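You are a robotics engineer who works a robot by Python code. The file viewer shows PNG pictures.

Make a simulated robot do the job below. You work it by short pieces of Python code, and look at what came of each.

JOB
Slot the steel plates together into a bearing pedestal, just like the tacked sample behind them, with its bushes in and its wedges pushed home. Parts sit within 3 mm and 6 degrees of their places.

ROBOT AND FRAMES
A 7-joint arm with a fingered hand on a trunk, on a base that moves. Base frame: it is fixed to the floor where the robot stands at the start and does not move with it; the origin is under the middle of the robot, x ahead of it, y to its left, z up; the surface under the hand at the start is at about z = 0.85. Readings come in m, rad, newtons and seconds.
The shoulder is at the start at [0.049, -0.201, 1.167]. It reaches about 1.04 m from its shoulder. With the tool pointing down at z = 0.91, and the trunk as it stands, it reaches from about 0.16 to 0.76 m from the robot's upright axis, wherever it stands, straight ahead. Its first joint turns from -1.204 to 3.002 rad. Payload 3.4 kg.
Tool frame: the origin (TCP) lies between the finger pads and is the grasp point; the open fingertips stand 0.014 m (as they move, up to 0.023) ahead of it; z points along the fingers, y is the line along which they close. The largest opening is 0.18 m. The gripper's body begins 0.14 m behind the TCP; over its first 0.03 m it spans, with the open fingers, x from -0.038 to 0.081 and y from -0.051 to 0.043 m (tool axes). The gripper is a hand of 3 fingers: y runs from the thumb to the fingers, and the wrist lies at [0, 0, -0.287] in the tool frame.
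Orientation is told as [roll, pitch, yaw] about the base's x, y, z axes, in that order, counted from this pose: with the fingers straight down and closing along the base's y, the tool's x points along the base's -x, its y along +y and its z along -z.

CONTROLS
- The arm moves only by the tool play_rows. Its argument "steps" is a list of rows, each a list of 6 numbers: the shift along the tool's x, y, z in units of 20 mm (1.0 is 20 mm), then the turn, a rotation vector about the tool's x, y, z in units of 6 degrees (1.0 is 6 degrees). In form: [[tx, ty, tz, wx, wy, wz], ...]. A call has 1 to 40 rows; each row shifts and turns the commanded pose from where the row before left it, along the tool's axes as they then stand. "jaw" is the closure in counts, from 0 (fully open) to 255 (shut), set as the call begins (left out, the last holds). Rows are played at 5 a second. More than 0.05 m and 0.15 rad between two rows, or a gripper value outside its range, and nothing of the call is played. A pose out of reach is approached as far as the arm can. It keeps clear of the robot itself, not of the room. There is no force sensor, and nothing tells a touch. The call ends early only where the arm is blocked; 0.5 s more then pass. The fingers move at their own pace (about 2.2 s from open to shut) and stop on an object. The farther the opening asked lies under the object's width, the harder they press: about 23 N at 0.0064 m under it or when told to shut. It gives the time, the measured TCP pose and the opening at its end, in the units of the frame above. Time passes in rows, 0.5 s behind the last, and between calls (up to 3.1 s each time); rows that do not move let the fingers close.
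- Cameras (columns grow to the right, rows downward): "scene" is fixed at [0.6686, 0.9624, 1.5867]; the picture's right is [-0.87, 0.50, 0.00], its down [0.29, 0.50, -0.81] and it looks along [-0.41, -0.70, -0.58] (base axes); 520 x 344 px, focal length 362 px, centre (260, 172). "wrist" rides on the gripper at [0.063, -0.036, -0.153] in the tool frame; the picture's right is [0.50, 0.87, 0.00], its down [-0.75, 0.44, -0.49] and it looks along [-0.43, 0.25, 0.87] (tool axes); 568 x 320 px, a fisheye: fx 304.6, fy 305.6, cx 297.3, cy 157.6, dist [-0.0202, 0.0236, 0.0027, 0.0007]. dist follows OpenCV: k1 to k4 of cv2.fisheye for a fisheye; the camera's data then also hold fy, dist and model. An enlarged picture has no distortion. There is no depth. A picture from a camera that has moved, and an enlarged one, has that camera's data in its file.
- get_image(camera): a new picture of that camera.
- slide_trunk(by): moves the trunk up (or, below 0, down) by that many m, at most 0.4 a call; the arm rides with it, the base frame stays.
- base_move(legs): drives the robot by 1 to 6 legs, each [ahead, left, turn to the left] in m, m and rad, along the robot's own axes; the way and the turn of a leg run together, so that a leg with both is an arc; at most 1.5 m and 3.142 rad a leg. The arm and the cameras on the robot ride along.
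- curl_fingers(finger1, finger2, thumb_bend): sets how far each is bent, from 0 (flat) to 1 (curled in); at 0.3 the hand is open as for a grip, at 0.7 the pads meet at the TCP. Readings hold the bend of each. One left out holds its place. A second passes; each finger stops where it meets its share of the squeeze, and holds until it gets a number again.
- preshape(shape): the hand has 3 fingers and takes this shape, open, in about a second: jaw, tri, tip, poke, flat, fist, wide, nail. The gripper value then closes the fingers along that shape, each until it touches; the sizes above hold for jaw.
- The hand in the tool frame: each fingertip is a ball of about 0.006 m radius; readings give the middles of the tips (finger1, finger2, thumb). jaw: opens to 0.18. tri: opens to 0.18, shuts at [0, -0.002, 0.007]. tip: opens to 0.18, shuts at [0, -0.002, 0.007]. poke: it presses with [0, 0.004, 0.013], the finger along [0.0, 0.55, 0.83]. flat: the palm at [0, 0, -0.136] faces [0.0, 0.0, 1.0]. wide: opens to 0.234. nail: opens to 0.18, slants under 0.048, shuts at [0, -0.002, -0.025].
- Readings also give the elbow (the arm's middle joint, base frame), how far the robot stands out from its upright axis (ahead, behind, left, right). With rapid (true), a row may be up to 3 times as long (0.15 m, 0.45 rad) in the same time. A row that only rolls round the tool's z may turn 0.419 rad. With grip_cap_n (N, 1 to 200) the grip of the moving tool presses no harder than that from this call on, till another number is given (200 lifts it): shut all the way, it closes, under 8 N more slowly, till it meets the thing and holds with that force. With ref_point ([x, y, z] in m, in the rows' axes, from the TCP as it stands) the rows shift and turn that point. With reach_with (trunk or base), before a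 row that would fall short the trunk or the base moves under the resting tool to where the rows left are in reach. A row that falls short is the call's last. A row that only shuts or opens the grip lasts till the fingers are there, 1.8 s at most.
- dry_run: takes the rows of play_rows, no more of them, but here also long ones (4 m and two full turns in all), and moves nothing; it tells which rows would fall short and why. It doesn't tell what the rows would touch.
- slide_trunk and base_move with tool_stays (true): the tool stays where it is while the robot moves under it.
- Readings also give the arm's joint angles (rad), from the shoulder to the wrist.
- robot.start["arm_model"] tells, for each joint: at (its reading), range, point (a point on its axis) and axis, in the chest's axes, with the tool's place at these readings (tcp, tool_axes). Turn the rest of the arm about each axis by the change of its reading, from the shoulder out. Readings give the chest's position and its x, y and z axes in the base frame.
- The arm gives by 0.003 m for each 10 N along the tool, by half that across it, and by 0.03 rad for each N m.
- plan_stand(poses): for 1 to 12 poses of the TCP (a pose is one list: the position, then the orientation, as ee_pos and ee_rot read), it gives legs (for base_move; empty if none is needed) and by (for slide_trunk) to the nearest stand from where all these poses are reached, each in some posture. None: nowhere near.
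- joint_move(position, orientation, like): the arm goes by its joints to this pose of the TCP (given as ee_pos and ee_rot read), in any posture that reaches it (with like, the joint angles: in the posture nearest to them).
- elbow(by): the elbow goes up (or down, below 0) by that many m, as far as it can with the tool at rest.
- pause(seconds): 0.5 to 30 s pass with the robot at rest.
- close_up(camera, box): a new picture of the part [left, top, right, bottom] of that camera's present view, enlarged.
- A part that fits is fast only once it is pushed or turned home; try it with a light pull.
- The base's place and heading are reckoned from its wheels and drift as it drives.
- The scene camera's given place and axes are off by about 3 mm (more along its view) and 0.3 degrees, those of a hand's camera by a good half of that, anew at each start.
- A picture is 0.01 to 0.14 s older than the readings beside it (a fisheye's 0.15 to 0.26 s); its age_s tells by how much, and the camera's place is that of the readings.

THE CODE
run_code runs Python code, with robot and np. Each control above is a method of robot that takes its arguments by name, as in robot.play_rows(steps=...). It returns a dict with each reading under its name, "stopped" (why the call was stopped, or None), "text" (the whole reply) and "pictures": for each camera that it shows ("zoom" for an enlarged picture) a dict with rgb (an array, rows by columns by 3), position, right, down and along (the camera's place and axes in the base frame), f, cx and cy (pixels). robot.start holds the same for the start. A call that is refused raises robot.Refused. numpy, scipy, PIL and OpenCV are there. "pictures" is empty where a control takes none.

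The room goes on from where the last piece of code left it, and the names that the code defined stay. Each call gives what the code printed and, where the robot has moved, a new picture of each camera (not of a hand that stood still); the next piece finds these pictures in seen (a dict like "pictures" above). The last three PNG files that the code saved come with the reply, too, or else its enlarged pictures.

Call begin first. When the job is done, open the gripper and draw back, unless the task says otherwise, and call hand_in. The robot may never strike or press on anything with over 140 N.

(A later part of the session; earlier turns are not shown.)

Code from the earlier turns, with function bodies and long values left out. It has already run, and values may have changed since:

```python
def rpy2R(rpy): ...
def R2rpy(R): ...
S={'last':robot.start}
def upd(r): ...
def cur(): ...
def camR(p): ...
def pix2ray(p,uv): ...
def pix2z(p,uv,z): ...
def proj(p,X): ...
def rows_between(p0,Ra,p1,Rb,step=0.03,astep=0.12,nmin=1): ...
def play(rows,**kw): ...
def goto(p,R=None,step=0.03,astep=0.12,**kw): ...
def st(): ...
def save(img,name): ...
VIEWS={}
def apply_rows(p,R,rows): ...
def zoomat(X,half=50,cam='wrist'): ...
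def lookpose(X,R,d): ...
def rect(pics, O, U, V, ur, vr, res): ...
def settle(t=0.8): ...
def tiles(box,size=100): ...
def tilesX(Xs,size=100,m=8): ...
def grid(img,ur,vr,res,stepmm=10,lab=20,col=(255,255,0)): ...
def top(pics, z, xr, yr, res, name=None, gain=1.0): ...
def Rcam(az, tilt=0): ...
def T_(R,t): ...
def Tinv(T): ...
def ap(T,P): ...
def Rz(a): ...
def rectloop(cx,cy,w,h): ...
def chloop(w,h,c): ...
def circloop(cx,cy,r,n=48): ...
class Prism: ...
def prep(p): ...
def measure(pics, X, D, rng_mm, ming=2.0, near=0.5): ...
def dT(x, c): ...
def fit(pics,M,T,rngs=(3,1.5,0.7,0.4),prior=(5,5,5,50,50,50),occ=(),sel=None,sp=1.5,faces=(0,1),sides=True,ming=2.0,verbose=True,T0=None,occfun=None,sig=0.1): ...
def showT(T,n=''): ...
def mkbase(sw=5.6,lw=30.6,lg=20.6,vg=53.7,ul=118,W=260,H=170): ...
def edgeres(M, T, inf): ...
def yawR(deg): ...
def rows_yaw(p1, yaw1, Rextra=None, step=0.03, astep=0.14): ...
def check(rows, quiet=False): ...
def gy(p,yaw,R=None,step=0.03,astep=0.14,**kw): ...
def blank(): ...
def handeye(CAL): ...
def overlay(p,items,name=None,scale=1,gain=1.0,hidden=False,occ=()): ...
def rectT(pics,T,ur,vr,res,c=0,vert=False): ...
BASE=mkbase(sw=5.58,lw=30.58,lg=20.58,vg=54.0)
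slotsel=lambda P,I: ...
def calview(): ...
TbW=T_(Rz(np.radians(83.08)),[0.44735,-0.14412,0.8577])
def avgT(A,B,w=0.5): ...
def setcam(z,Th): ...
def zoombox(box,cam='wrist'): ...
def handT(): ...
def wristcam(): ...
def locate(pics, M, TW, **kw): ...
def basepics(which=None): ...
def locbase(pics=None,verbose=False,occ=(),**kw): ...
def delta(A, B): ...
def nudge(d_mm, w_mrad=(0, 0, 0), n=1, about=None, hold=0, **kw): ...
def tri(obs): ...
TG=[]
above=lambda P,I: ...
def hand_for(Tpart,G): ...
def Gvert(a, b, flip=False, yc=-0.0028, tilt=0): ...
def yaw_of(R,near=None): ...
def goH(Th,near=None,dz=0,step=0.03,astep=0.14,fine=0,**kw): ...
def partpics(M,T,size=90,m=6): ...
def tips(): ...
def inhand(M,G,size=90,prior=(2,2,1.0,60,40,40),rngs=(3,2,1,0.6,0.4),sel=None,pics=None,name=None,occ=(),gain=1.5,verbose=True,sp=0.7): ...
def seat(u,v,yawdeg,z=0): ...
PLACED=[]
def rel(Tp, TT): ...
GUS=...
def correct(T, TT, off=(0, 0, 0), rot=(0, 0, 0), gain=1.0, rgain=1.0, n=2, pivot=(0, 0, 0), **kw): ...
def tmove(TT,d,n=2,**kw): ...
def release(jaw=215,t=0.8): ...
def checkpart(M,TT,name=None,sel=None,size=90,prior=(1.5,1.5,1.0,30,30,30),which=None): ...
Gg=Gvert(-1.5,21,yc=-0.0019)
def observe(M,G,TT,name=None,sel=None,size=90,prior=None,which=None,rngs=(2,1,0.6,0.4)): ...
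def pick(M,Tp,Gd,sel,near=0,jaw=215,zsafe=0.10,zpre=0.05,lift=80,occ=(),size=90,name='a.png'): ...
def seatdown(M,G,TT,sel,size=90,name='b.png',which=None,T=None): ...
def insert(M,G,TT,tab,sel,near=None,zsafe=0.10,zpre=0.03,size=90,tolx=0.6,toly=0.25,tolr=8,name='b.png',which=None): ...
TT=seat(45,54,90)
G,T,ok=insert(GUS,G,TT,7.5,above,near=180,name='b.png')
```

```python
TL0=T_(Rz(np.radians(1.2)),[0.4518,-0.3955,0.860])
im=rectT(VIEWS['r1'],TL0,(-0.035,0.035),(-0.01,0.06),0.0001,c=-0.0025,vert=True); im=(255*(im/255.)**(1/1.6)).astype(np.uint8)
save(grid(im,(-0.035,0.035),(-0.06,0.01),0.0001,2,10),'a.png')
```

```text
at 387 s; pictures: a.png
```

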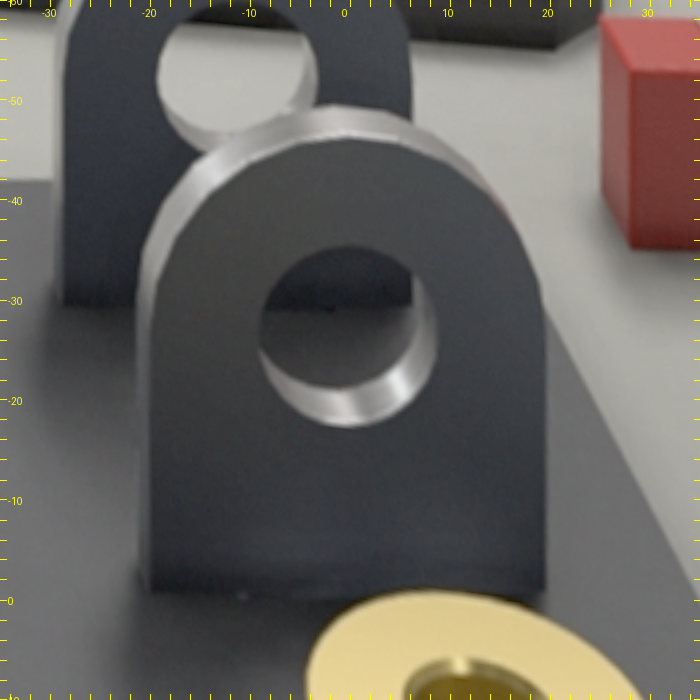

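```python
arc=[(20*np.cos(t),26+20*np.sin(t)) for t in np.linspace(0,np.pi,17)]
LUG=Prism([[(-20,0),(-10,0),(-10,-6),(-8.5,-7.5),(8.5,-7.5),(10,-6),(10,0),(20,0)]+arc,circloop(0,26,9,32)],-2.5,2.5,vert=True,name='lug')
TL=[TL0@T_(np.eye(3),[0,0.045,0]),TL0]
Gl=Gvert(0,40.3,yc=-0.0017)
G=pick(LUG,TL[0],Gl,above,zsafe=0.08,zpre=0.03,lift=70,name='a.png')
```

```text
lug inl 242 / 295 / 296 rms 0.056 dx [-0.63  0.11 -0.09  0.1  -0.61  1.22] sd [0.11 0.06 0.28 1.71 2.7  1.82]
pregrasp [-0.7 -0.1 -0.6 -1.3 -3.3  1.7]
w 0.0042 tips [[2.8, 3.5, 6.9], [-4.7, 4.1, 7.4], [-1.0, -8.0, 6.0]]
lug inl 146 / 160 / 295 rms 0.046 dx [  1.03  -0.95   0.01 -14.35  -6.4  -35.01] sd [0.08 0.06 0.15 2.77 6.07 3.53]
inhand t [-0.39 -3.08 47.9 ] rpy deg [ 179.11    0.56 -178.1 ]
at 404 s; pictures: scene, wrist, a.png
```

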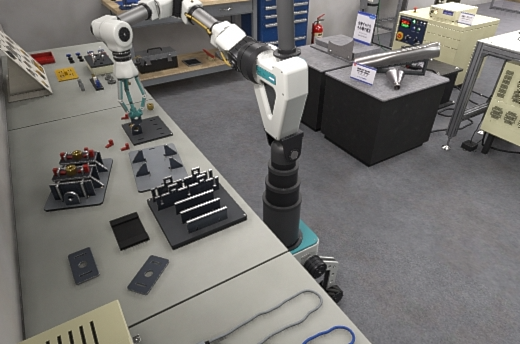

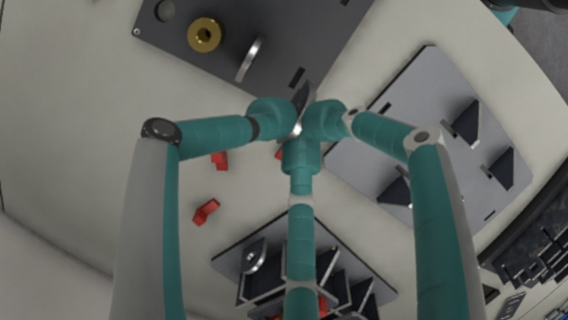

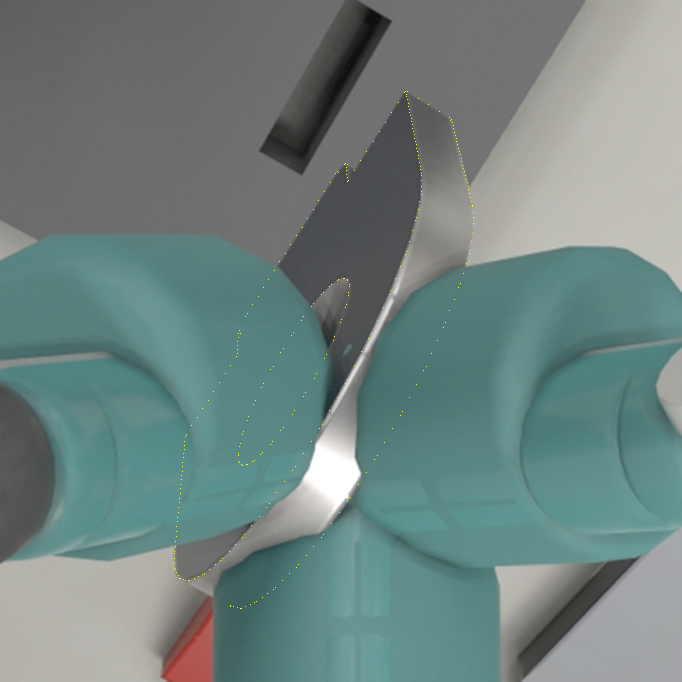

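```python
nudge([0,0,30])
TT=seat(118,0,-90)
G,T,ok=insert(LUG,G,TT,7.5,above,near=0,name='b.png'); print(ok)
```

```text
DRY: would fall short: row 11 (row 11: joint 1, 2 at its end (1 is at the shoulder); short by 0.011 m and 0.0 rad; another posture of the arm reaches the last pose; with reach_with the robot looks for a place from which the rows are in reach)
fingertips at the last pose, as now bent (base frame): [[0.459, -0.022, 0.998], [0.466, -0.023, 0.998], [0.461, -0.035, 0.999]]
Traceback (most recent call last):
  File "code44", line 4, in <module>
    G,T,ok=insert(LUG,G,TT,7.5,above,near=0,name='b.png'); print(ok)
           ~~~~~~^^^^^^^^^^^^^^^^^^^^^^^^^^^^^^^^^^^^^^^^
  File "code40", line 48, in insert
    goH(hand_for(TT,G),near=near,dz=zsafe); goH(hand_for(TT,G),dz=zpre,fine=1); settle(0.6)
    ~~~^^^^^^^^^^^^^^^^^^^^^^^^^^^^^^^^^^^
  File "code26", line 13, in goH
    r=gy(p,yaw_of(Tr[:3,:3],near),Tr[:3,:3],step,astep,**kw)
  File "code17", line 22, in gy
    if not check(rows): raise RuntimeError('not in reach')
                        ^^^^^^^^^^^^^^^^^^^^^^^^^^^^^^^^^^
RuntimeError: not in reach
at 405 s; pictures: scene, wrist
```

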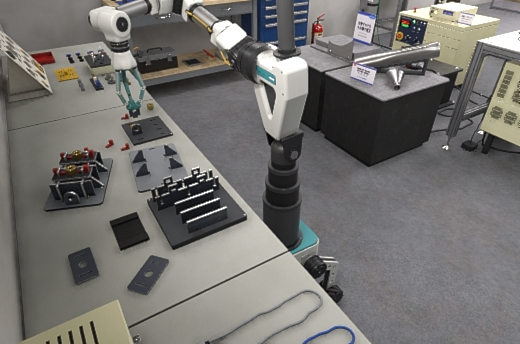

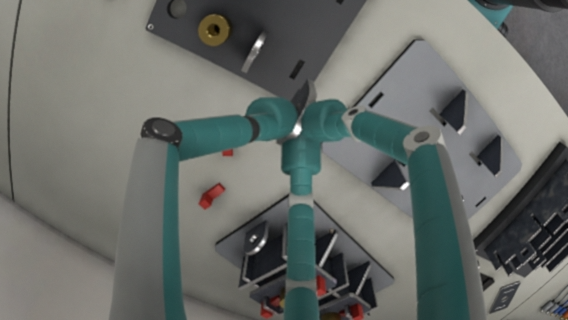

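```python
TT=seat(-118,0,-90)
G,T,ok=insert(LUG,G,TT,7.5,above,near=0,name='b.png'); print(ok)
```

```text
err [-1.27 -1.52 29.81] [-9.  5. -9.] slip [ 0.07 -0.2   0.01] [-7.  2. -5.] nb 333 0.05 np 161 / 294 0.04
err [ 0.35 -0.35 11.37] [-5. -5. -1.] slip [ 0.05 -0.03 -0.01] [-1.  0. -1.] nb 435 0.04 np 152 / 294 0.06
err [-0.17 -0.68 10.06] [-0.  3. -1.] slip [0.03 0.01 0.  ] [ 0. -1.  0.] nb 382 0.06 np 150 / 294 0.07
err [ 0.49 -0.3   8.46] [-0.  3. -1.] slip [ 0.   -0.01  0.  ] [-0. -0. -0.] nb 417 0.04 np 153 / 294 0.07
err [0.17 0.5  9.07] [-1.  3. -1.] slip [ 0. -0. -0.] [-0.  0. -0.] nb 447 0.04 np 152 / 294 0.07
err [0.22 0.63 8.52] [ 5. -8. -2.] slip [-0.02 -0.01 -0.  ] [-0.  0. -0.] nb 361 0.04 np 152 / 294 0.07
err [ 0.15 -0.44  9.13] [-2. -3.  7.] slip [ 0.01 -0.   -0.  ] [-0.  0. -0.] nb 428 0.05 np 154 / 294 0.07
err [-0.3   0.29  8.61] [-1. -1. -1.] slip [0.01 0.   0.  ] [ 0. -1.  0.] nb 329 0.05 np 153 / 294 0.08
err [-0.07 -0.27  9.16] [-1. -2. -2.] slip [-0.  0. -0.] [0. 0. 0.] nb 324 0.05 np 151 / 294 0.07
err [-0.2  -0.32  6.15] [-1. -3. -1.] slip [0.   0.01 0.  ] [ 0. -1.  0.] nb 423 0.05 np 151 / 294 0.09
err [-0.25 -0.1   4.07] [-1. -2.  2.] slip [-0.07  0.01  0.01] [-0.  0.  3.] nb 419 0.05 np 142 / 294 0.05
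err [0.34 0.18 1.48] [-1. -1.  1.] slip [-0.05 -0.    0.  ] [-0.  1. -1.] nb 424 0.04 np 151 / 294 0.04
err [-0.19  0.   -0.99] [-2. -2.  1.] slip [ 0.11 -0.03  0.  ] [-1. -1. -0.] nb 292 0.04 np 134 / 260 0.05
True
at 424 s; pictures: scene, wrist, b.png
```

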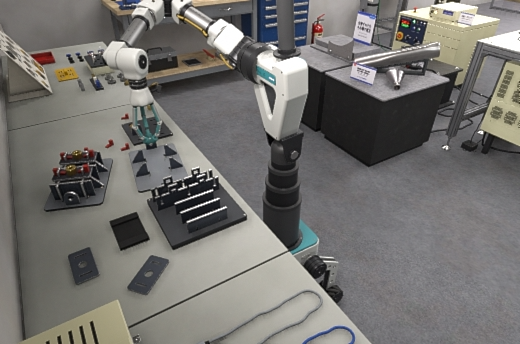

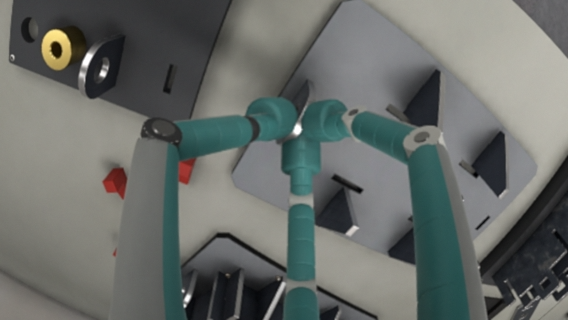

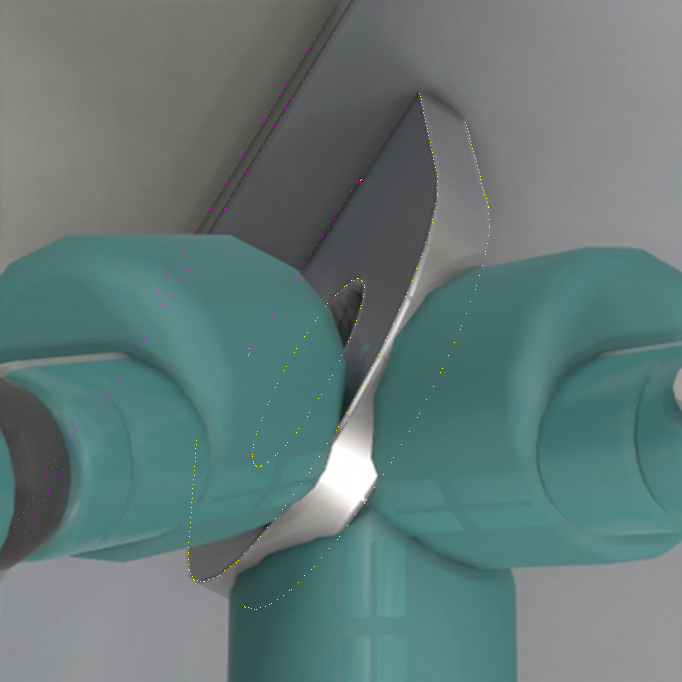

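```python
release(); nudge([0,0,30],n=3); settle(); T=checkpart(LUG,TT,sel=above)
PLACED.append((LUG,TT)); nudge([0,0,60],n=3)
G=pick(LUG,TL[1],Gl,above,zsafe=0.08,zpre=0.03,lift=110,name='a.png')
poses=[[0.46,-0.027,0.905,0,0,-0.12],[0.46,-0.027,1.0,0,0,-0.12],[0.42,0.06,0.93,0,0,0],[0.42,0.23,0.92,0,0,0],[0.42,0.23,1.02,0,0,0],[0.44,-0.23,0.92,0,0,0]]
print(robot.plan_stand(poses=poses))
print(robot.plan_stand(poses=poses+[[0.755,0.205,0.86,0,0,0],[0.62,0.316,0.86,0,0,0]]))
```

```text
err [-0.27 -0.15 -0.31] [ 1. -2.  1.] slip [ 0.44 -0.52 -0.86] [ 0. -2.  3.] nb 282 0.04 np 191 / 283 0.05
lug inl 233 / 295 / 295 rms 0.064 dx [-0.54  0.87 -0.13  0.45 -0.86  3.51] sd [0.11 0.06 0.28 1.74 2.69 1.89]
pregrasp [ 1.2 -0.5 -1.2  5.1  0.9  7. ]
w 0.0064 tips [[4.4, 4.0, 5.9], [-2.8, 4.4, 6.2], [0.1, -8.2, 6.5]]
lug inl 153 / 160 / 294 rms 0.090 dx [ 0.11  0.38  0.01 -7.39 13.8   8.67] sd [0.09 0.06 0.15 2.83 6.54 2.82]
inhand t [-1.   -2.01 48.46] rpy deg [179.89  -0.85 179.1 ]
{'stopped': None, 'text': 'legs: []\nby: 0.0', 'legs': [], 'by': 0.0, 'pictures': {}}
{'stopped': None, 'text': 'legs: [[0.15, 0.075, 0.0]]\nby: -0.1', 'legs': [[0.15, 0.075, 0.0]], 'by': -0.1, 'pictures': {}}
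at 443 s; pictures: scene, wrist, a.png
```

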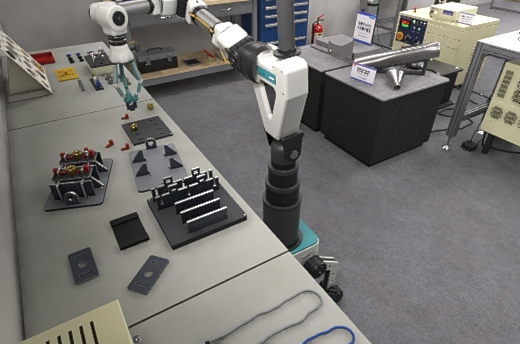

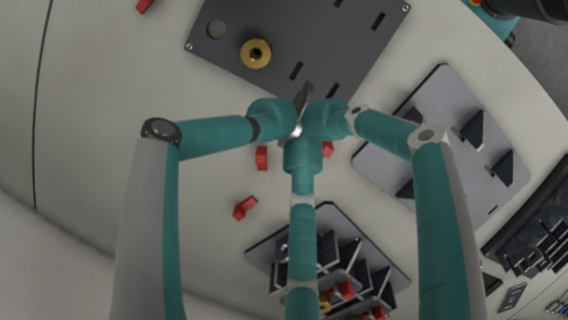

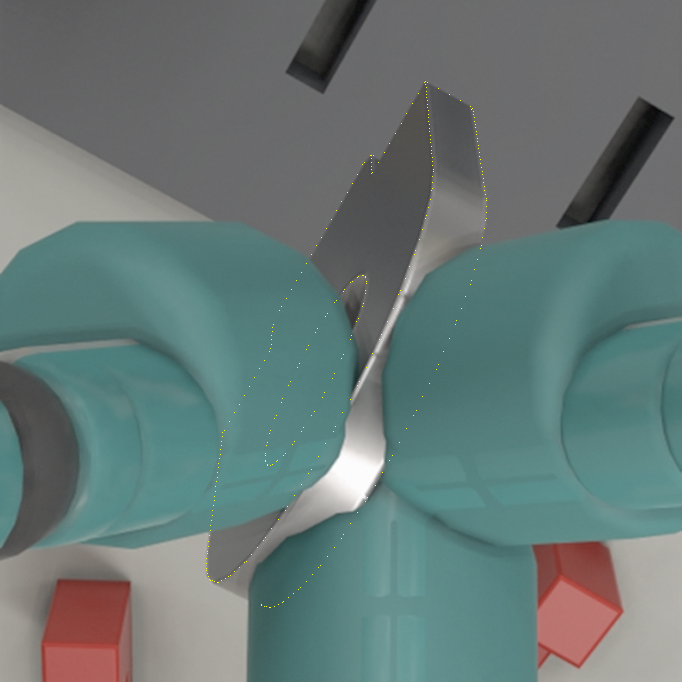

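```python
r=upd(robot.base_move(legs=[[-0.005,0.32,0.0]])); print(r['text']); settle(1.0)
def reloc(verbose=True,occ=None):
    pics=basepics(); Hr=S['W']@S['Hr']
    Th,inf=locate(pics,BASE,TbW,faces=(1,),sides=False,rngs=(8,5,3,1.5,0.7,0.4),sel=slotsel,sp=0.7,verbose=verbose,occ=PLACED if occ is None else occ,prior=(15,15,2,2.5,2.5,30))
    return Th,pics,inf
Th,pics,inf=reloc(); print(delta(S['Hr'],Th))
overlay(pics[1],[(BASE,TbW)]+PLACED,'a.png')
```

```text
clock: 446.4
ee_pos: [0.4478, -0.0883, 1.0129]
ee_rot: [0.006, -0.002, 0.019]
grip_width: 0.0064
shape: jaw
bend: [0.7, 0.71, 0.68]
fingertips: [[0.0044, 0.004, 0.0059], [-0.0028, 0.0044, 0.0062], [-0.0008, -0.0072, 0.0065]]
joint angles: [-0.307, 1.915, 0.518, 1.799, -1.25, 1.587, 1.941]
elbow: [0.1271, -0.2433, 1.291]
trunk travel left (down, up): [-0.277, 0.266]
robot x, y, heading: [-0.0044, 0.3106, 0.007]
stands out: [0.516, 0.269, 0.241, 0.649]
chest position: [0.0276, 0.3017, 1.1697]
chest axes: [[0.9953, 0.0054, -0.0965], [-0.0044, 0.9999, 0.0104], [0.0966, -0.0099, 0.9953]]
base inl 187 / 253 / 640 rms 0.056 dx [ 1.75  5.16  0.68  0.58 -0.55  5.07] sd [0.06 0.07 0.26 2.33 2.44 0.75]
[-1.3916 -5.0587 -0.7115 -0.5821  0.5471 -5.0681]
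at 447 s; pictures: scene, wrist, a.png
```

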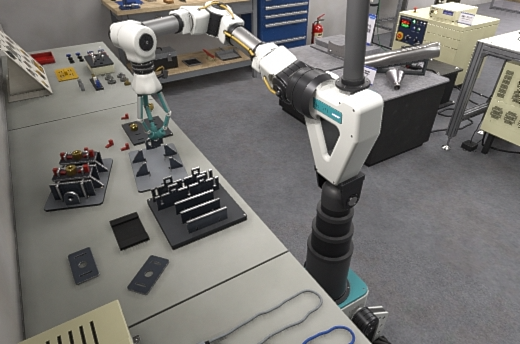

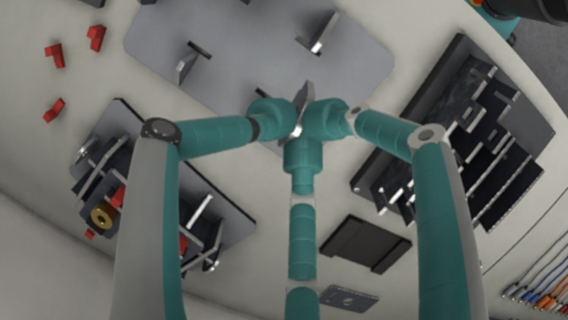

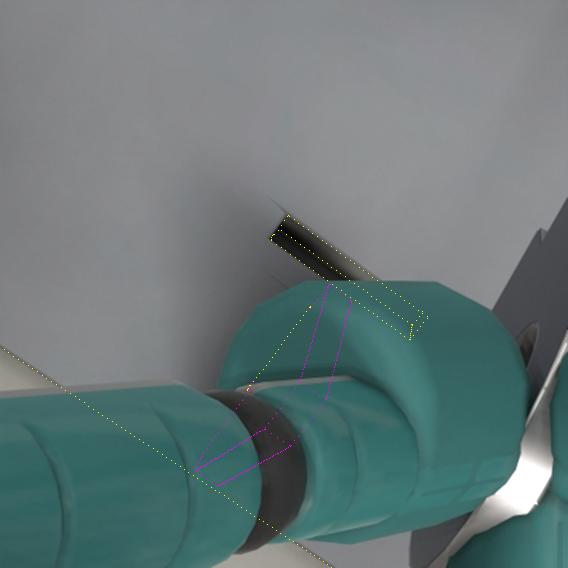

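```python
def setW(Th,w=1.0,wyaw=None):
    H=S['W']@S['Hr']; d=delta(H,Th); wyaw=w if wyaw is None else wyaw
    E=dT([d[0]*w,d[1]*w,0,0,0,d[5]*wyaw],H[:3,3]); S['W']=E@S['W']; print('W corr',np.round(d,1))
setW(Th)
TT=seat(118,0,-90)
G,T,ok=insert(LUG,G,TT,7.5,above,near=0,name='b.png'); print(ok); st()
```

```text
W corr [-1.4 -5.1 -0.7 -0.6  0.5 -5.1]
err [-2.1  -0.52 28.31] [-4.  3.  4.] slip [-0.03 -0.08  0.01] [-4.  3.  1.] nb 150 0.06 np 135 / 294 0.04
err [-1.1  -0.12 13.85] [-4.  3.  3.] slip [ 0.03 -0.   -0.  ] [-0.  0. -0.] nb 156 0.05 np 143 / 294 0.07
err [ 0.19 -0.55  8.64] [ 5. -4. -3.] slip [-0.02  0.01  0.  ] [0. 1. 0.] nb 147 0.05 np 147 / 294 0.06
err [-0.42  0.57  9.09] [-3. -0. -3.] slip [0.01 0.   0.  ] [ 0. -1. -0.] nb 151 0.05 np 148 / 294 0.07
err [-0.52  0.54  9.25] [-3.  0. -3.] slip [-0.01  0.    0.  ] [-0.  0.  0.] nb 150 0.04 np 149 / 294 0.06
err [ 0.39 -0.45  7.84] [ 5. -2.  5.] slip [ 0.02 -0.02 -0.  ] [-0. -1. -0.] nb 150 0.06 np 147 / 294 0.07
err [-0.65  0.22  9.23] [-1.  3. -3.] slip [0.   0.01 0.  ] [0. 0. 0.] nb 155 0.05 np 145 / 294 0.07
err [-0.23 -0.51  8.74] [-2.  1. -4.] slip [ 0.01 -0.    0.  ] [-0. -1. -0.] nb 158 0.04 np 149 / 294 0.07
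err [0.86 0.48 8.58] [-3. -3.  6.] slip [-0.01  0.01 -0.  ] [0. 1. 0.] nb 152 0.05 np 146 / 294 0.06
err [ 0.09 -0.17  6.58] [-5.  3.  6.] slip [-0.21 -0.07  0.  ] [-2.  6.  1.] nb 148 0.04 np 147 / 294 0.06
err [0.21 0.06 4.98] [2. 6. 4.] slip [-0.1   0.35  0.  ] [ 7.  5. -3.] nb 149 0.04 np 145 / 294 0.07
err [0.35 0.24 4.05] [-13.  11.   3.] slip [ 0.03 -0.5   0.  ] [-14.   6.  -0.] nb 149 0.05 np 150 / 294 0.06
STUCK lag 2.9709297690207404
False
pos [0.4633, -0.019, 0.9108] rot [0.001, -0.025, -0.128] w 0.0064 t 468.1 q [-0.548, 2.047, 0.487, 1.913, -1.293, 1.237, 2.265]
at 468 s; pictures: scene, wrist, b.png
```

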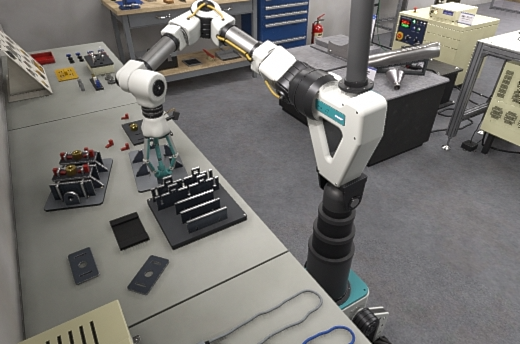

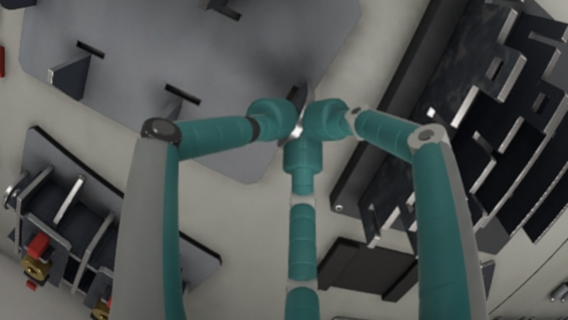

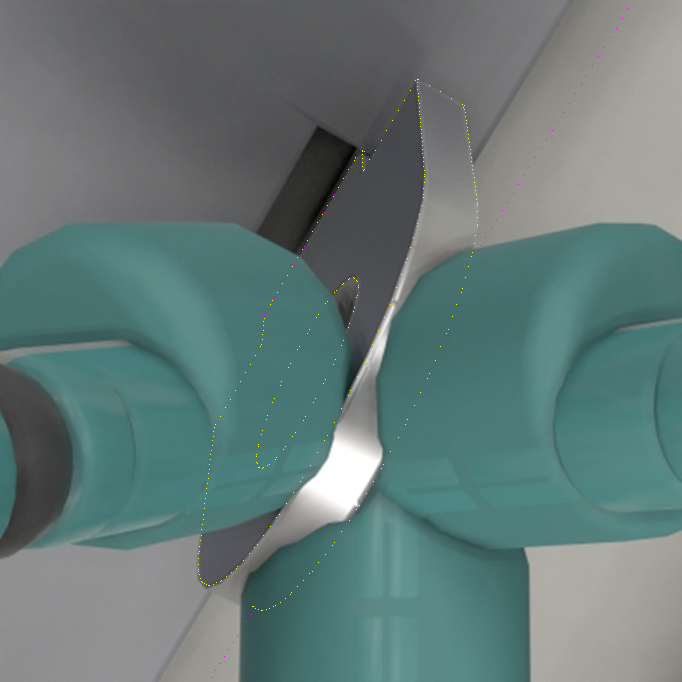

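```python
nudge([0,0,12],n=3); settle()
def basesel(pos):
    c=ap(Tinv(TbW),pos)*1000; l=BASE.loops[0]; n=len(l)
    good=[]
    for i in range(n):
        a,b=l[i],l[(i+1)%n]; d=(b-a)/np.linalg.norm(b-a); o=np.array([d[1],-d[0]]); s=(c[:2]-a)@o
        if s<-5 or s>35: good.append(i)
    return lambda P,I:(I[:,0]>0)|((I[:,0]==0)&np.isin(I[:,1],good)&(np.arange(len(I))%2==0))
def fitbase(pics,occ,multi=0,prior=(2,2,2,2.5,2.5,4),verbose=False):
    sel=basesel(pics[0]['position']); best=None
    starts=[(0,0)] if not multi else [(a,b) for a in np.arange(-multi,multi+.1,3.5) for b in np.arange(-multi,multi+.1,3.5)]
    for a,b in starts:
        T,inf=fit(pics,BASE,TbW@T_(np.eye(3),[a/1000,b/1000,0]),faces=(1,),sides=False,rngs=(2.5,1.3,0.7,0.4),sel=sel,sp=0.7 if not multi else 1.5,verbose=False,occ=occ,prior=prior)
        if best is None or inf['n']>best[1]['n']: best=(T,inf,a,b)
    T,inf,a,b=best
    if verbose: print('best start',a,b,inf['n'],'/',len(inf['res']),'/',inf['nv'],'rms %.3f'%inf['rms'])
    Th=TbW@Tinv(T)@pics[0]['Th']
    for z in pics: setcam(z,Th)
    return Th,inf
def reloc(multi=7,occ=None):
    pics=basepics()+[zoomat(ap(TbW,[su*0.118,sv*0.075,0]),45) for su in(-1,1) for sv in(-1,1) if 10<proj(wristcam(),ap(TbW,[su*0.118,sv*0.075,0]))[0,0]<558 and 10<proj(wristcam(),ap(TbW,[su*0.118,sv*0.075,0]))[0,1]<310]
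    Th,inf=fitbase(pics,PLACED if occ is None else occ,multi,prior=(4,4,1,2.5,2.5,15),verbose=True)
    return Th,pics,inf
def observe(M,G,TT,name=None,sel=None,size=90,prior=None,which=None,rngs=(2,1,0.6,0.4)):
    pp=partpics(M,S['W']@T_(cur()[1],cur()[0])@G,size); bp=basepics(which); pics=pp+bp
    Hr=pics[0]['Th'].copy()
    Th,inf=fitbase(pics,PLACED+[(M,pics[0]['Th']@G)])
    if prior is None:
        T,i2=fit(pp,M,Th@G,T0=Th@S['G0'],sel=sel,prior=(2,2,0.1,60,40,60),rngs=rngs,sp=0.7,occ=PLACED+[(BASE,TbW)],verbose=False)
    else:
        T,i2=fit(pp,M,Th@G,sel=sel,prior=prior,rngs=rngs,sp=0.7,occ=PLACED+[(BASE,TbW)],verbose=False)
    G1=Tinv(Th)@T; e=rel(T,TT)
    print('err',np.round(e[:3],2),np.round(e[3:],0),'slip',np.round(rel(G1,G)[:3],2),np.round(rel(G1,G)[3:],0),'nb',inf['n'],'/',len(inf['res']),'np',i2['n'],'/',i2['nv'],'%.2f'%i2['rms'],'dW',np.round(delta(Hr,Th)[:3],1))
    if name:
        z=min(pp,key=lambda p:np.abs(proj(p,T[:3,3])-284).max()); overlay(z,[(M,T),(BASE,TbW)]+PLACED,name,scale=1.2,gain=1.3)
    S['obs']=(Th,T,pics)
    if inf['n']<0.65*len(inf['res']): raise RuntimeError('base fit poor')
    return G1,T,Th
Th,pics,inf=reloc(); setW(Th,wyaw=0.5)
G,T,Th=observe(LUG,G,TT,'a.png',sel=above)
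```

```text
best start -7.0 0.0 212 / 216 / 450 rms 0.047
W corr [-0.   4.   0.4  0.2  1.2  2.4]
err [-0.21  4.36 13.99] [-3.  4.  4.] slip [ 0.03  0.14 -0.01] [  9. -11.   1.] nb 392 / 403 np 142 / 294 0.07 dW [ 0.  -0.   0.6]
at 470 s; pictures: scene, wrist, a.png
```

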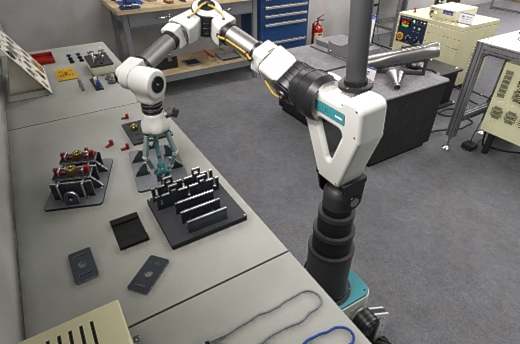

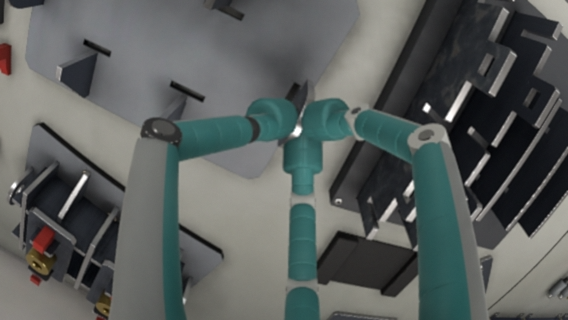

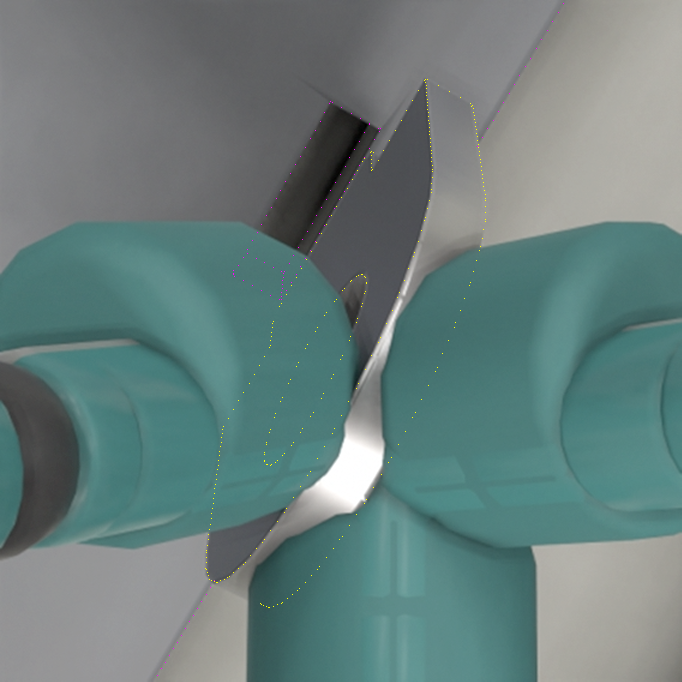

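```python
def align(M,G,TT,h,tab,sel,size=90,tolx=0.6,toly=0.3,tolr=8,which=None,T=None,n=7,name=None,off=(0,0)):
    ob=lambda G,nm=None: observe(M,G,TT,nm,sel,size,which=which)
    if T is None: G,T,Th=ob(G)
    for i in range(n):
        e=rel(T,TT); big=np.linalg.norm(e[:3]-[off[0],off[1],h])>2
        correct(T,TT,(off[0],off[1],h),gain=1.0 if big else 0.6,rgain=0.7 if np.abs(e[3:]).max()>6 else 0); G,T,Th=ob(G,name)
        e=rel(T,TT); yb=e[1]+e[3]*tab/1000-off[1]
        if abs(yb)<toly and abs(e[0]-off[0])<tolx and abs(e[5])<tolr: break
    S['G']=G
    return G,T
G,T=align(LUG,G,TT,9.5,7.5,above,T=T)
G,T,ok=seatdown(LUG,G,TT,above,T=T); print(ok)
```

```text
err [0.65 0.39 9.09] [-4.  2.  3.] slip [0.01 0.03 0.  ] [-1. -0. -1.] nb 348 / 363 np 153 / 294 0.08 dW [-0.8  0.1  0.1]
err [-0.6   0.05  9.25] [-3.  3.  4.] slip [-0.  0.  0.] [0. 0. 0.] nb 342 / 353 np 154 / 294 0.08 dW [-1.1 -0.2  0.2]
err [0.17 0.11 6.19] [-4.  6.  4.] slip [-0.06 -0.    0.  ] [-0.  2.  0.] nb 294 / 309 np 149 / 294 0.06 dW [-0.3  0.7 -0.4]
err [ 0.01 -0.05  3.93] [-4. 10.  5.] slip [-0.14 -0.02  0.  ] [-0.  5.  1.] nb 319 / 343 np 153 / 294 0.05 dW [-1.1 -0.4 -0. ]
err [-0.07 -0.09  1.92] [  0. -12.   3.] slip [0.9  0.18 0.01] [  4. -21.  -2.] nb 307 / 334 np 154 / 294 0.05 dW [-0.9  0.3 -0.5]
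err [ 0.25 -0.08 -1.05] [-3.  5.  4.] slip [-0.73 -0.17  0.01] [-2. 15.  2.] nb 314 / 330 np 141 / 261 0.05 dW [-1.  -0.  -0.3]
True
at 478 s; pictures: scene, wrist, b.png
```

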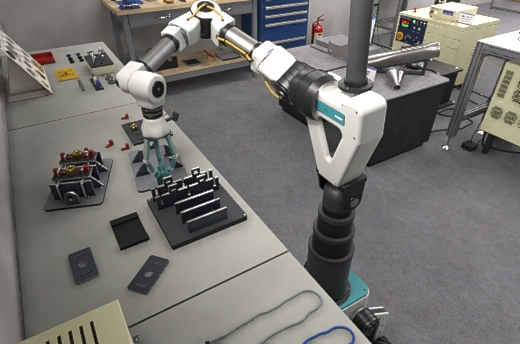

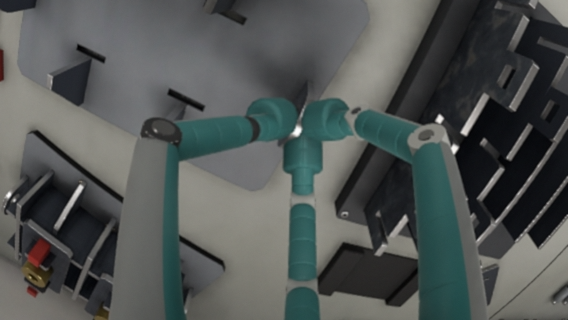

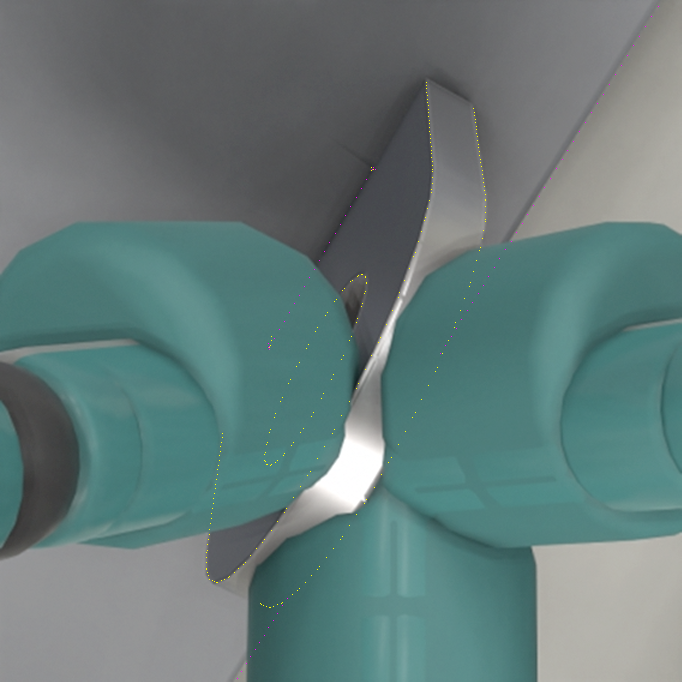

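```python
release(); nudge([0,0,30],n=3); settle(); T=checkpart(LUG,TT,sel=above)
PLACED.append((LUG,TT)); nudge([0,0,100],n=4)
R=Rcam(0,-10); P=lookpose([0.44,0.13,0.89],R,0.33); print(P)
gy(P,-30,R,jaw=0); settle(); st()
VIEWS['l0']=tiles([130,0,470,320],120)
im=top(VIEWS['l0'],0.87,(0.29,0.70),(-0.04,0.30),0.00035,'a.png',gain=1.6)
```

```text
err [-2.12  1.47 -0.02] [ 34.   9. -13.] slip [0.27 0.17 0.08] [ 33.   8. -15.] nb 283 / 317 np 73 / 295 0.11 dW [-1.6  0.6  0. ]
[0.3752 0.1305 1.0384]
pos [0.3771, 0.1298, 1.0378] rot [-0.083, 0.149, -0.529] w 0.1797 t 486.8 q [-0.415, 2.374, 0.623, 2.025, -0.834, 1.374, 2.868]
at 487 s; pictures: scene, wrist, a.png
```

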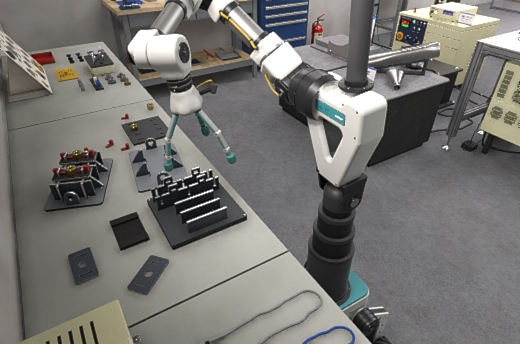

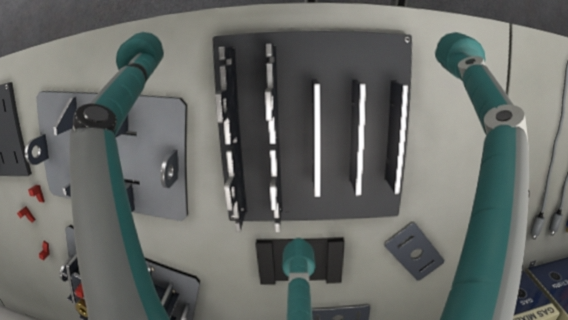

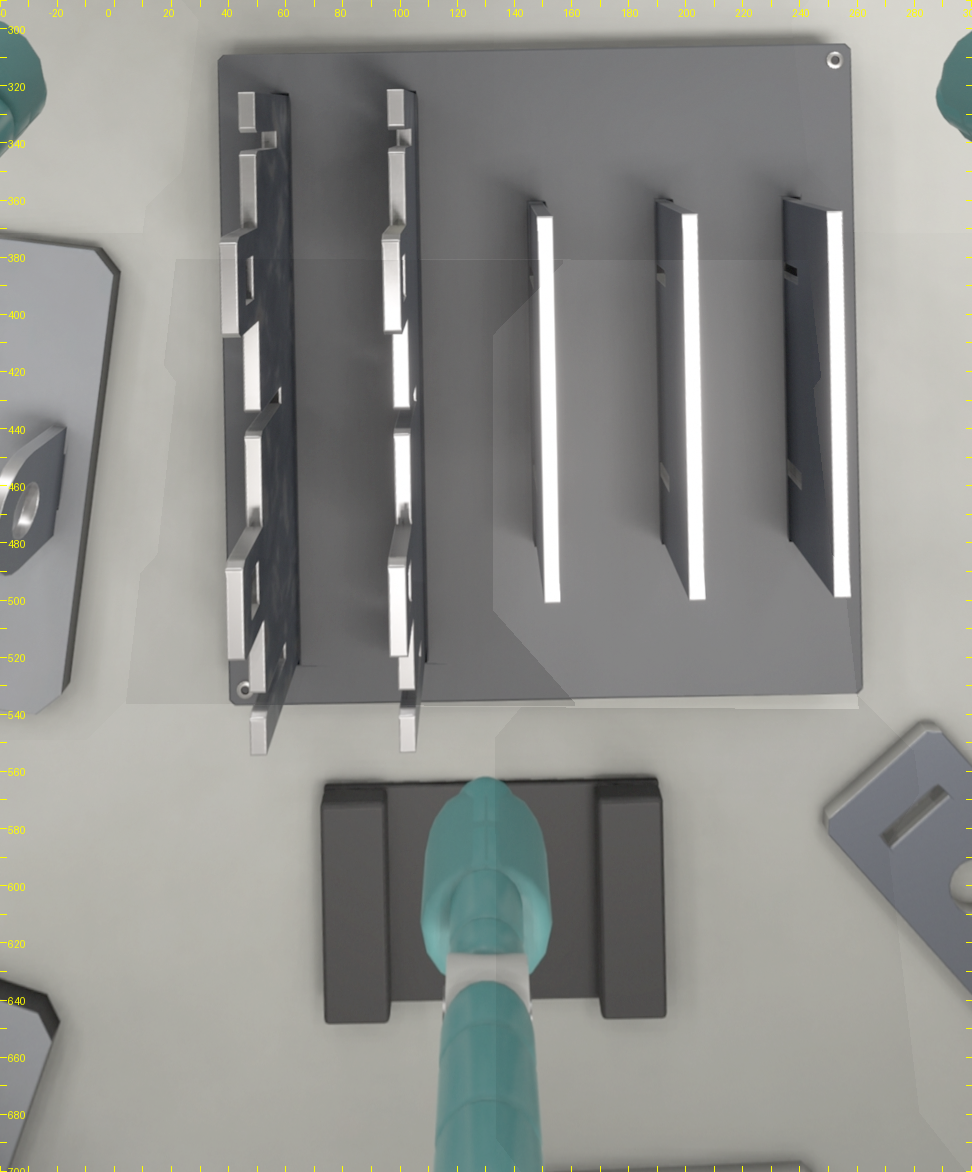

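```python
T,inf=fit(VIEWS['l0'],LUG,TT,sel=above,prior=(2,2,1,20,20,20),rngs=(3,1.5,.7,.4)); print(rel(T,TT))
a=top(VIEWS['l0'],0.87,(0.50,0.55),(0.03,0.08),0.000125,gain=1.5); b=top(VIEWS['l1'],0.87,(0.50,0.55),(0.03,0.08),0.000125,gain=1.5)
save(np.hstack([grid(a,(0.03,0.08),(0.50,0.55),0.000125,2,10),grid(b,(0.03,0.08),(0.50,0.55),0.000125,2,10)]),'a.png')
print(VIEWS['l0'][0]['position'],VIEWS['l1'][0]['position'])
```

```text
lug inl 139 / 165 / 167 rms 0.078 dx [ 0.89  0.14 -0.35 -3.35 -2.16 -7.79] sd [0.35 0.4  0.79 3.95 6.96 3.64]
[ 0.9183  0.1798 -0.352  -3.0643 -2.5482 -7.7862]
[0.3309 0.1272 1.2026] [ 0.3756 -0.1297  1.1606]
at 487 s; pictures: a.png
```

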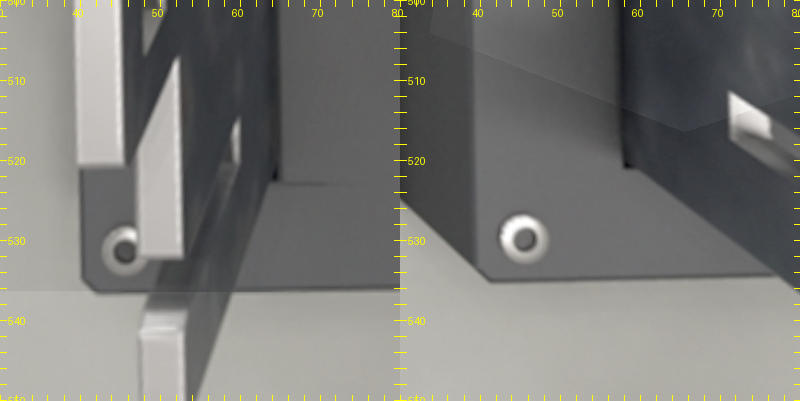

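```python
TW0=T_(Rz(np.radians(1.15)),[0.4213,0.0597,0.870])
im=rectT(VIEWS['l1'],TW0,(-0.11,0.11),(-0.01,0.08),0.00018,c=-0.0025,vert=True); im=(255*(im/255.)**(1/1.6)).astype(np.uint8)
save(grid(im,(-0.11,0.11),(-0.08,0.01),0.00018,2,10),'a.png')
```

```text
at 487 s; pictures: a.png
```

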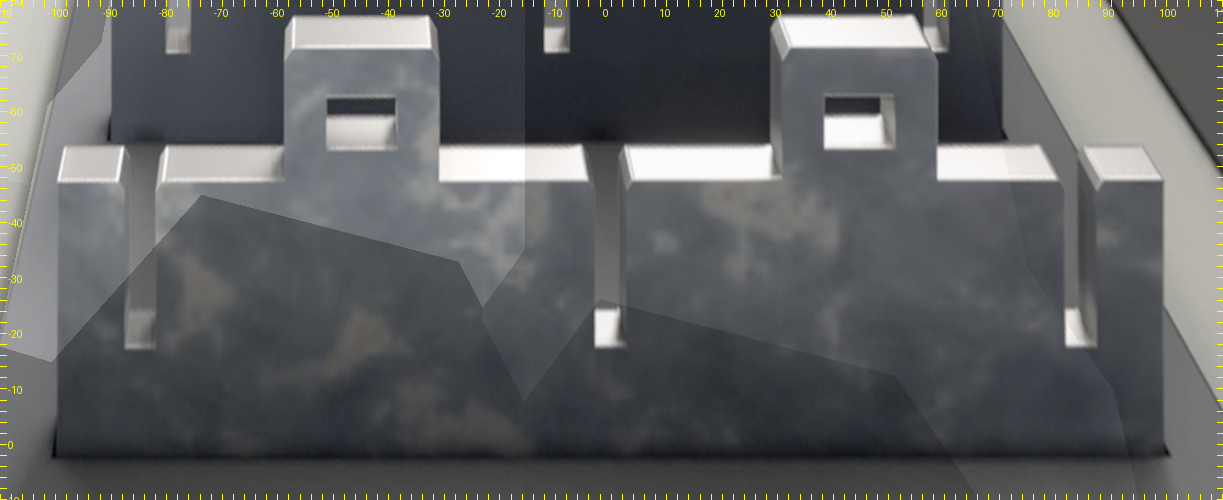

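```python
Ts=T_(Rz(np.radians(90-17.9)),[0.694,-0.174,0.8577])
outer=lambda P,I:I[:,0]==0
Ts,inf=fit(VIEWS['s0']+VIEWS['s1'],BASE,Ts,faces=(1,),sides=False,sel=outer,rngs=(8,4,2,1,0.6),prior=(8,8,0.3,1,1,30),sig=0.3); showT(Ts)
Tv=Ts@T_(Rz(np.radians(-90)),[0,0,0.0003])   # x along -v, y along +u
for nm,c,vr in [('a.png',-0.0875,(-0.012,0.075)),('b.png',-0.059,(0.04,0.10))]:
    res=0.00016 if nm=='a.png' else 0.00011
    ur=(-0.09,0.09) if nm=='a.png' else (-0.062,0.062)
    im=rectT(VIEWS['s1'],Tv,ur,vr,res,c=c,vert=True); im=(255*(im/255.)**(1/1.5)).astype(np.uint8)
    save(grid(im,ur,(-vr[1],-vr[0]),res,2,10),nm)
```

```text
base inl 557 / 883 / 1112 rms 0.099 dx [  2.31  -0.61   0.08  -1.07  -0.04 -15.7 ] sd [0.06 0.09 0.12 0.67 0.83 0.69]
 t [ 696.31 -174.61  857.78] rpy deg [-0.02  0.06 71.2 ]
at 487 s; pictures: a.png, b.png
```

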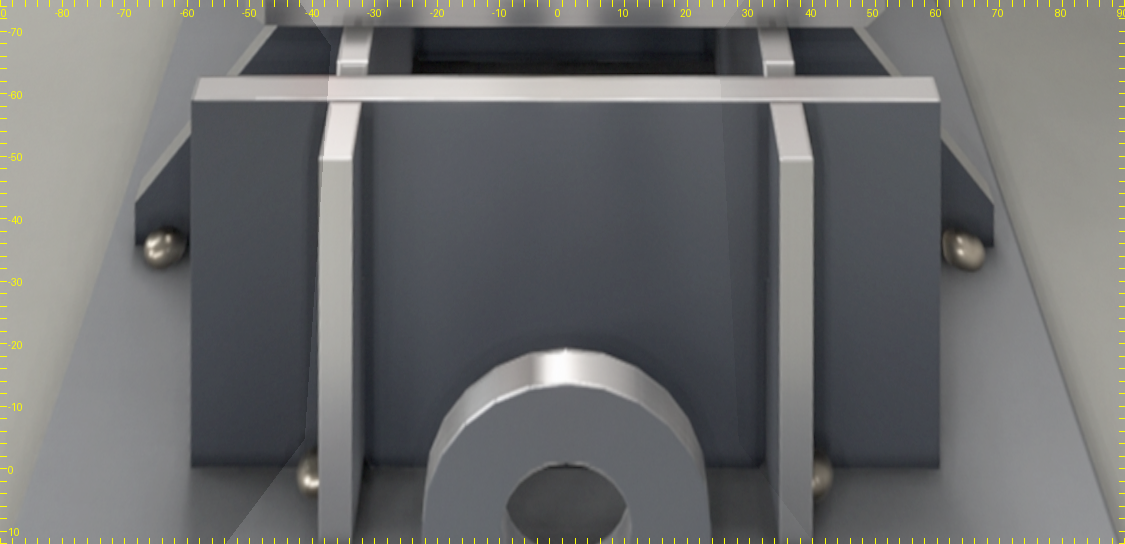

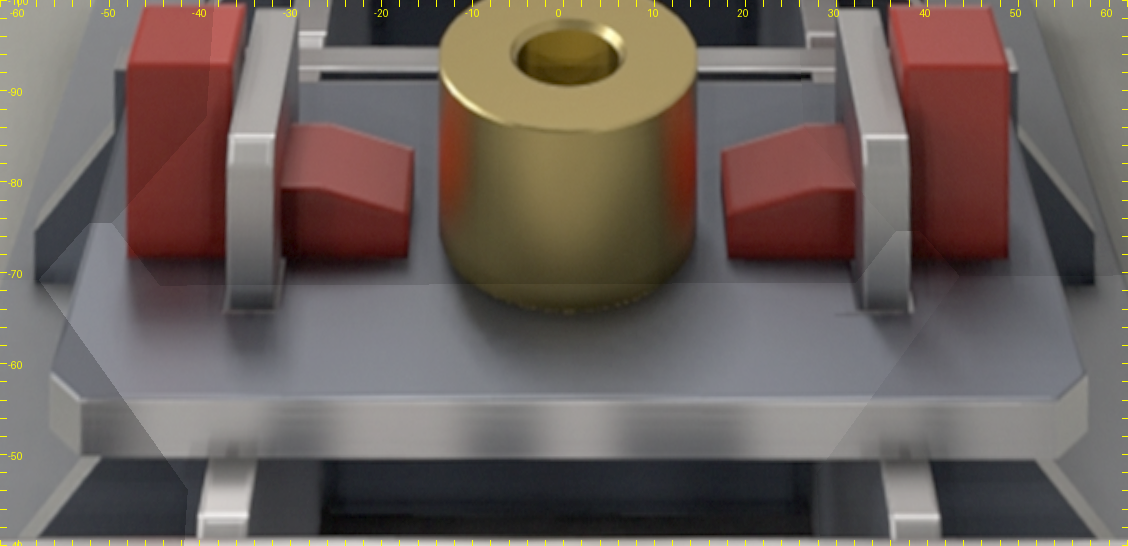

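```python
gy([0.42,0.03,1.05],1.15)
play([[0.]*6],jaw=200); settle(0.5); tips()
for f,t in [(0.6,0.6),(0.6,0.66),(0.6,0.70),(0.6,0.73),(0.6,0.76),(0.6,0.8),(0.6,0.85),(0.63,0.73),(0.65,0.73),(0.66,0.66)]:
    r=upd(robot.curl_fingers(finger1=f,finger2=f,thumb_bend=t)); settle(0.5); print(f,t,S['last']['bend'],end=' '); tips()
blank()
```

```text
w 0.0383 tips [[22.4, 12.4, 6.9], [-21.8, 12.9, 7.0], [0.8, -25.9, 6.8]]
0.6 0.6 [0.6, 0.6, 0.6] w 0.0346 tips [[25.5, 14.4, 6.9], [-25.4, 14.9, 8.0], [0.0, -29.6, 7.0]]
0.6 0.66 [0.6, 0.6, 0.66] w 0.0238 tips [[25.5, 14.4, 6.9], [-25.4, 14.9, 8.0], [0.3, -16.4, 6.9]]
0.6 0.7 [0.6, 0.6, 0.7] w 0.0173 tips [[25.5, 14.4, 6.9], [-25.4, 14.9, 8.0], [0.6, -7.0, 7.5]]
0.6 0.73 [0.6, 0.6, 0.73] w 0.0128 tips [[25.5, 14.4, 6.9], [-25.4, 14.9, 8.0], [0.4, 1.0, 4.0]]
0.6 0.76 [0.6, 0.6, 0.76] w 0.0112 tips [[25.5, 14.4, 6.9], [-25.4, 14.9, 8.0], [0.4, 7.8, 0.9]]
0.6 0.8 [0.6, 0.6, 0.8] w 0.0123 tips [[25.5, 14.4, 6.9], [-25.4, 14.9, 8.0], [-0.1, 17.6, -4.1]]
0.6 0.85 [0.6, 0.6, 0.85] w 0.0183 tips [[25.5, 14.4, 6.9], [-25.4, 14.9, 8.0], [0.1, 27.1, -11.0]]
0.63 0.73 [0.63, 0.63, 0.73] w 0.0069 tips [[19.6, 11.1, 6.9], [-18.4, 10.7, 6.6], [-0.4, 1.1, 3.2]]
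0.65 0.73 [0.65, 0.65, 0.73] w 0.0027 tips [[14.8, 9.3, 6.5], [-15.5, 9.8, 6.3], [-0.4, 1.1, 3.2]]
0.66 0.66 [0.66, 0.66, 0.65] w 0.0122 tips [[14.2, 7.9, 7.0], [-12.7, 8.5, 7.8], [-0.2, -16.1, 6.7]]
at 505 s; pictures: scene, wrist, blank.png
```

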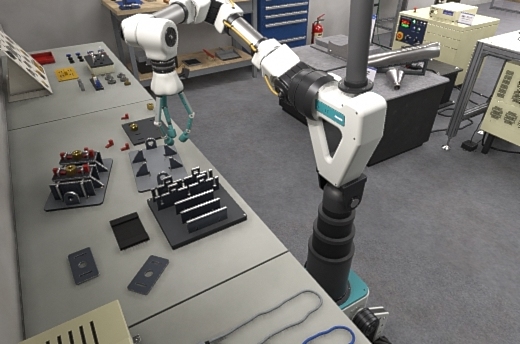

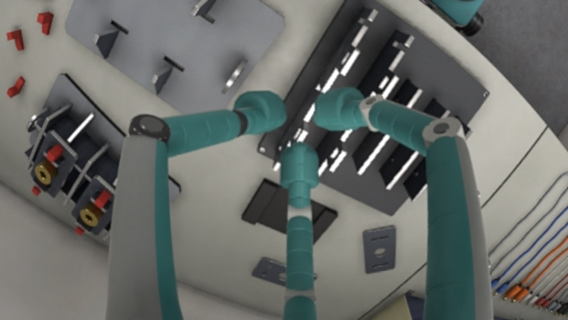

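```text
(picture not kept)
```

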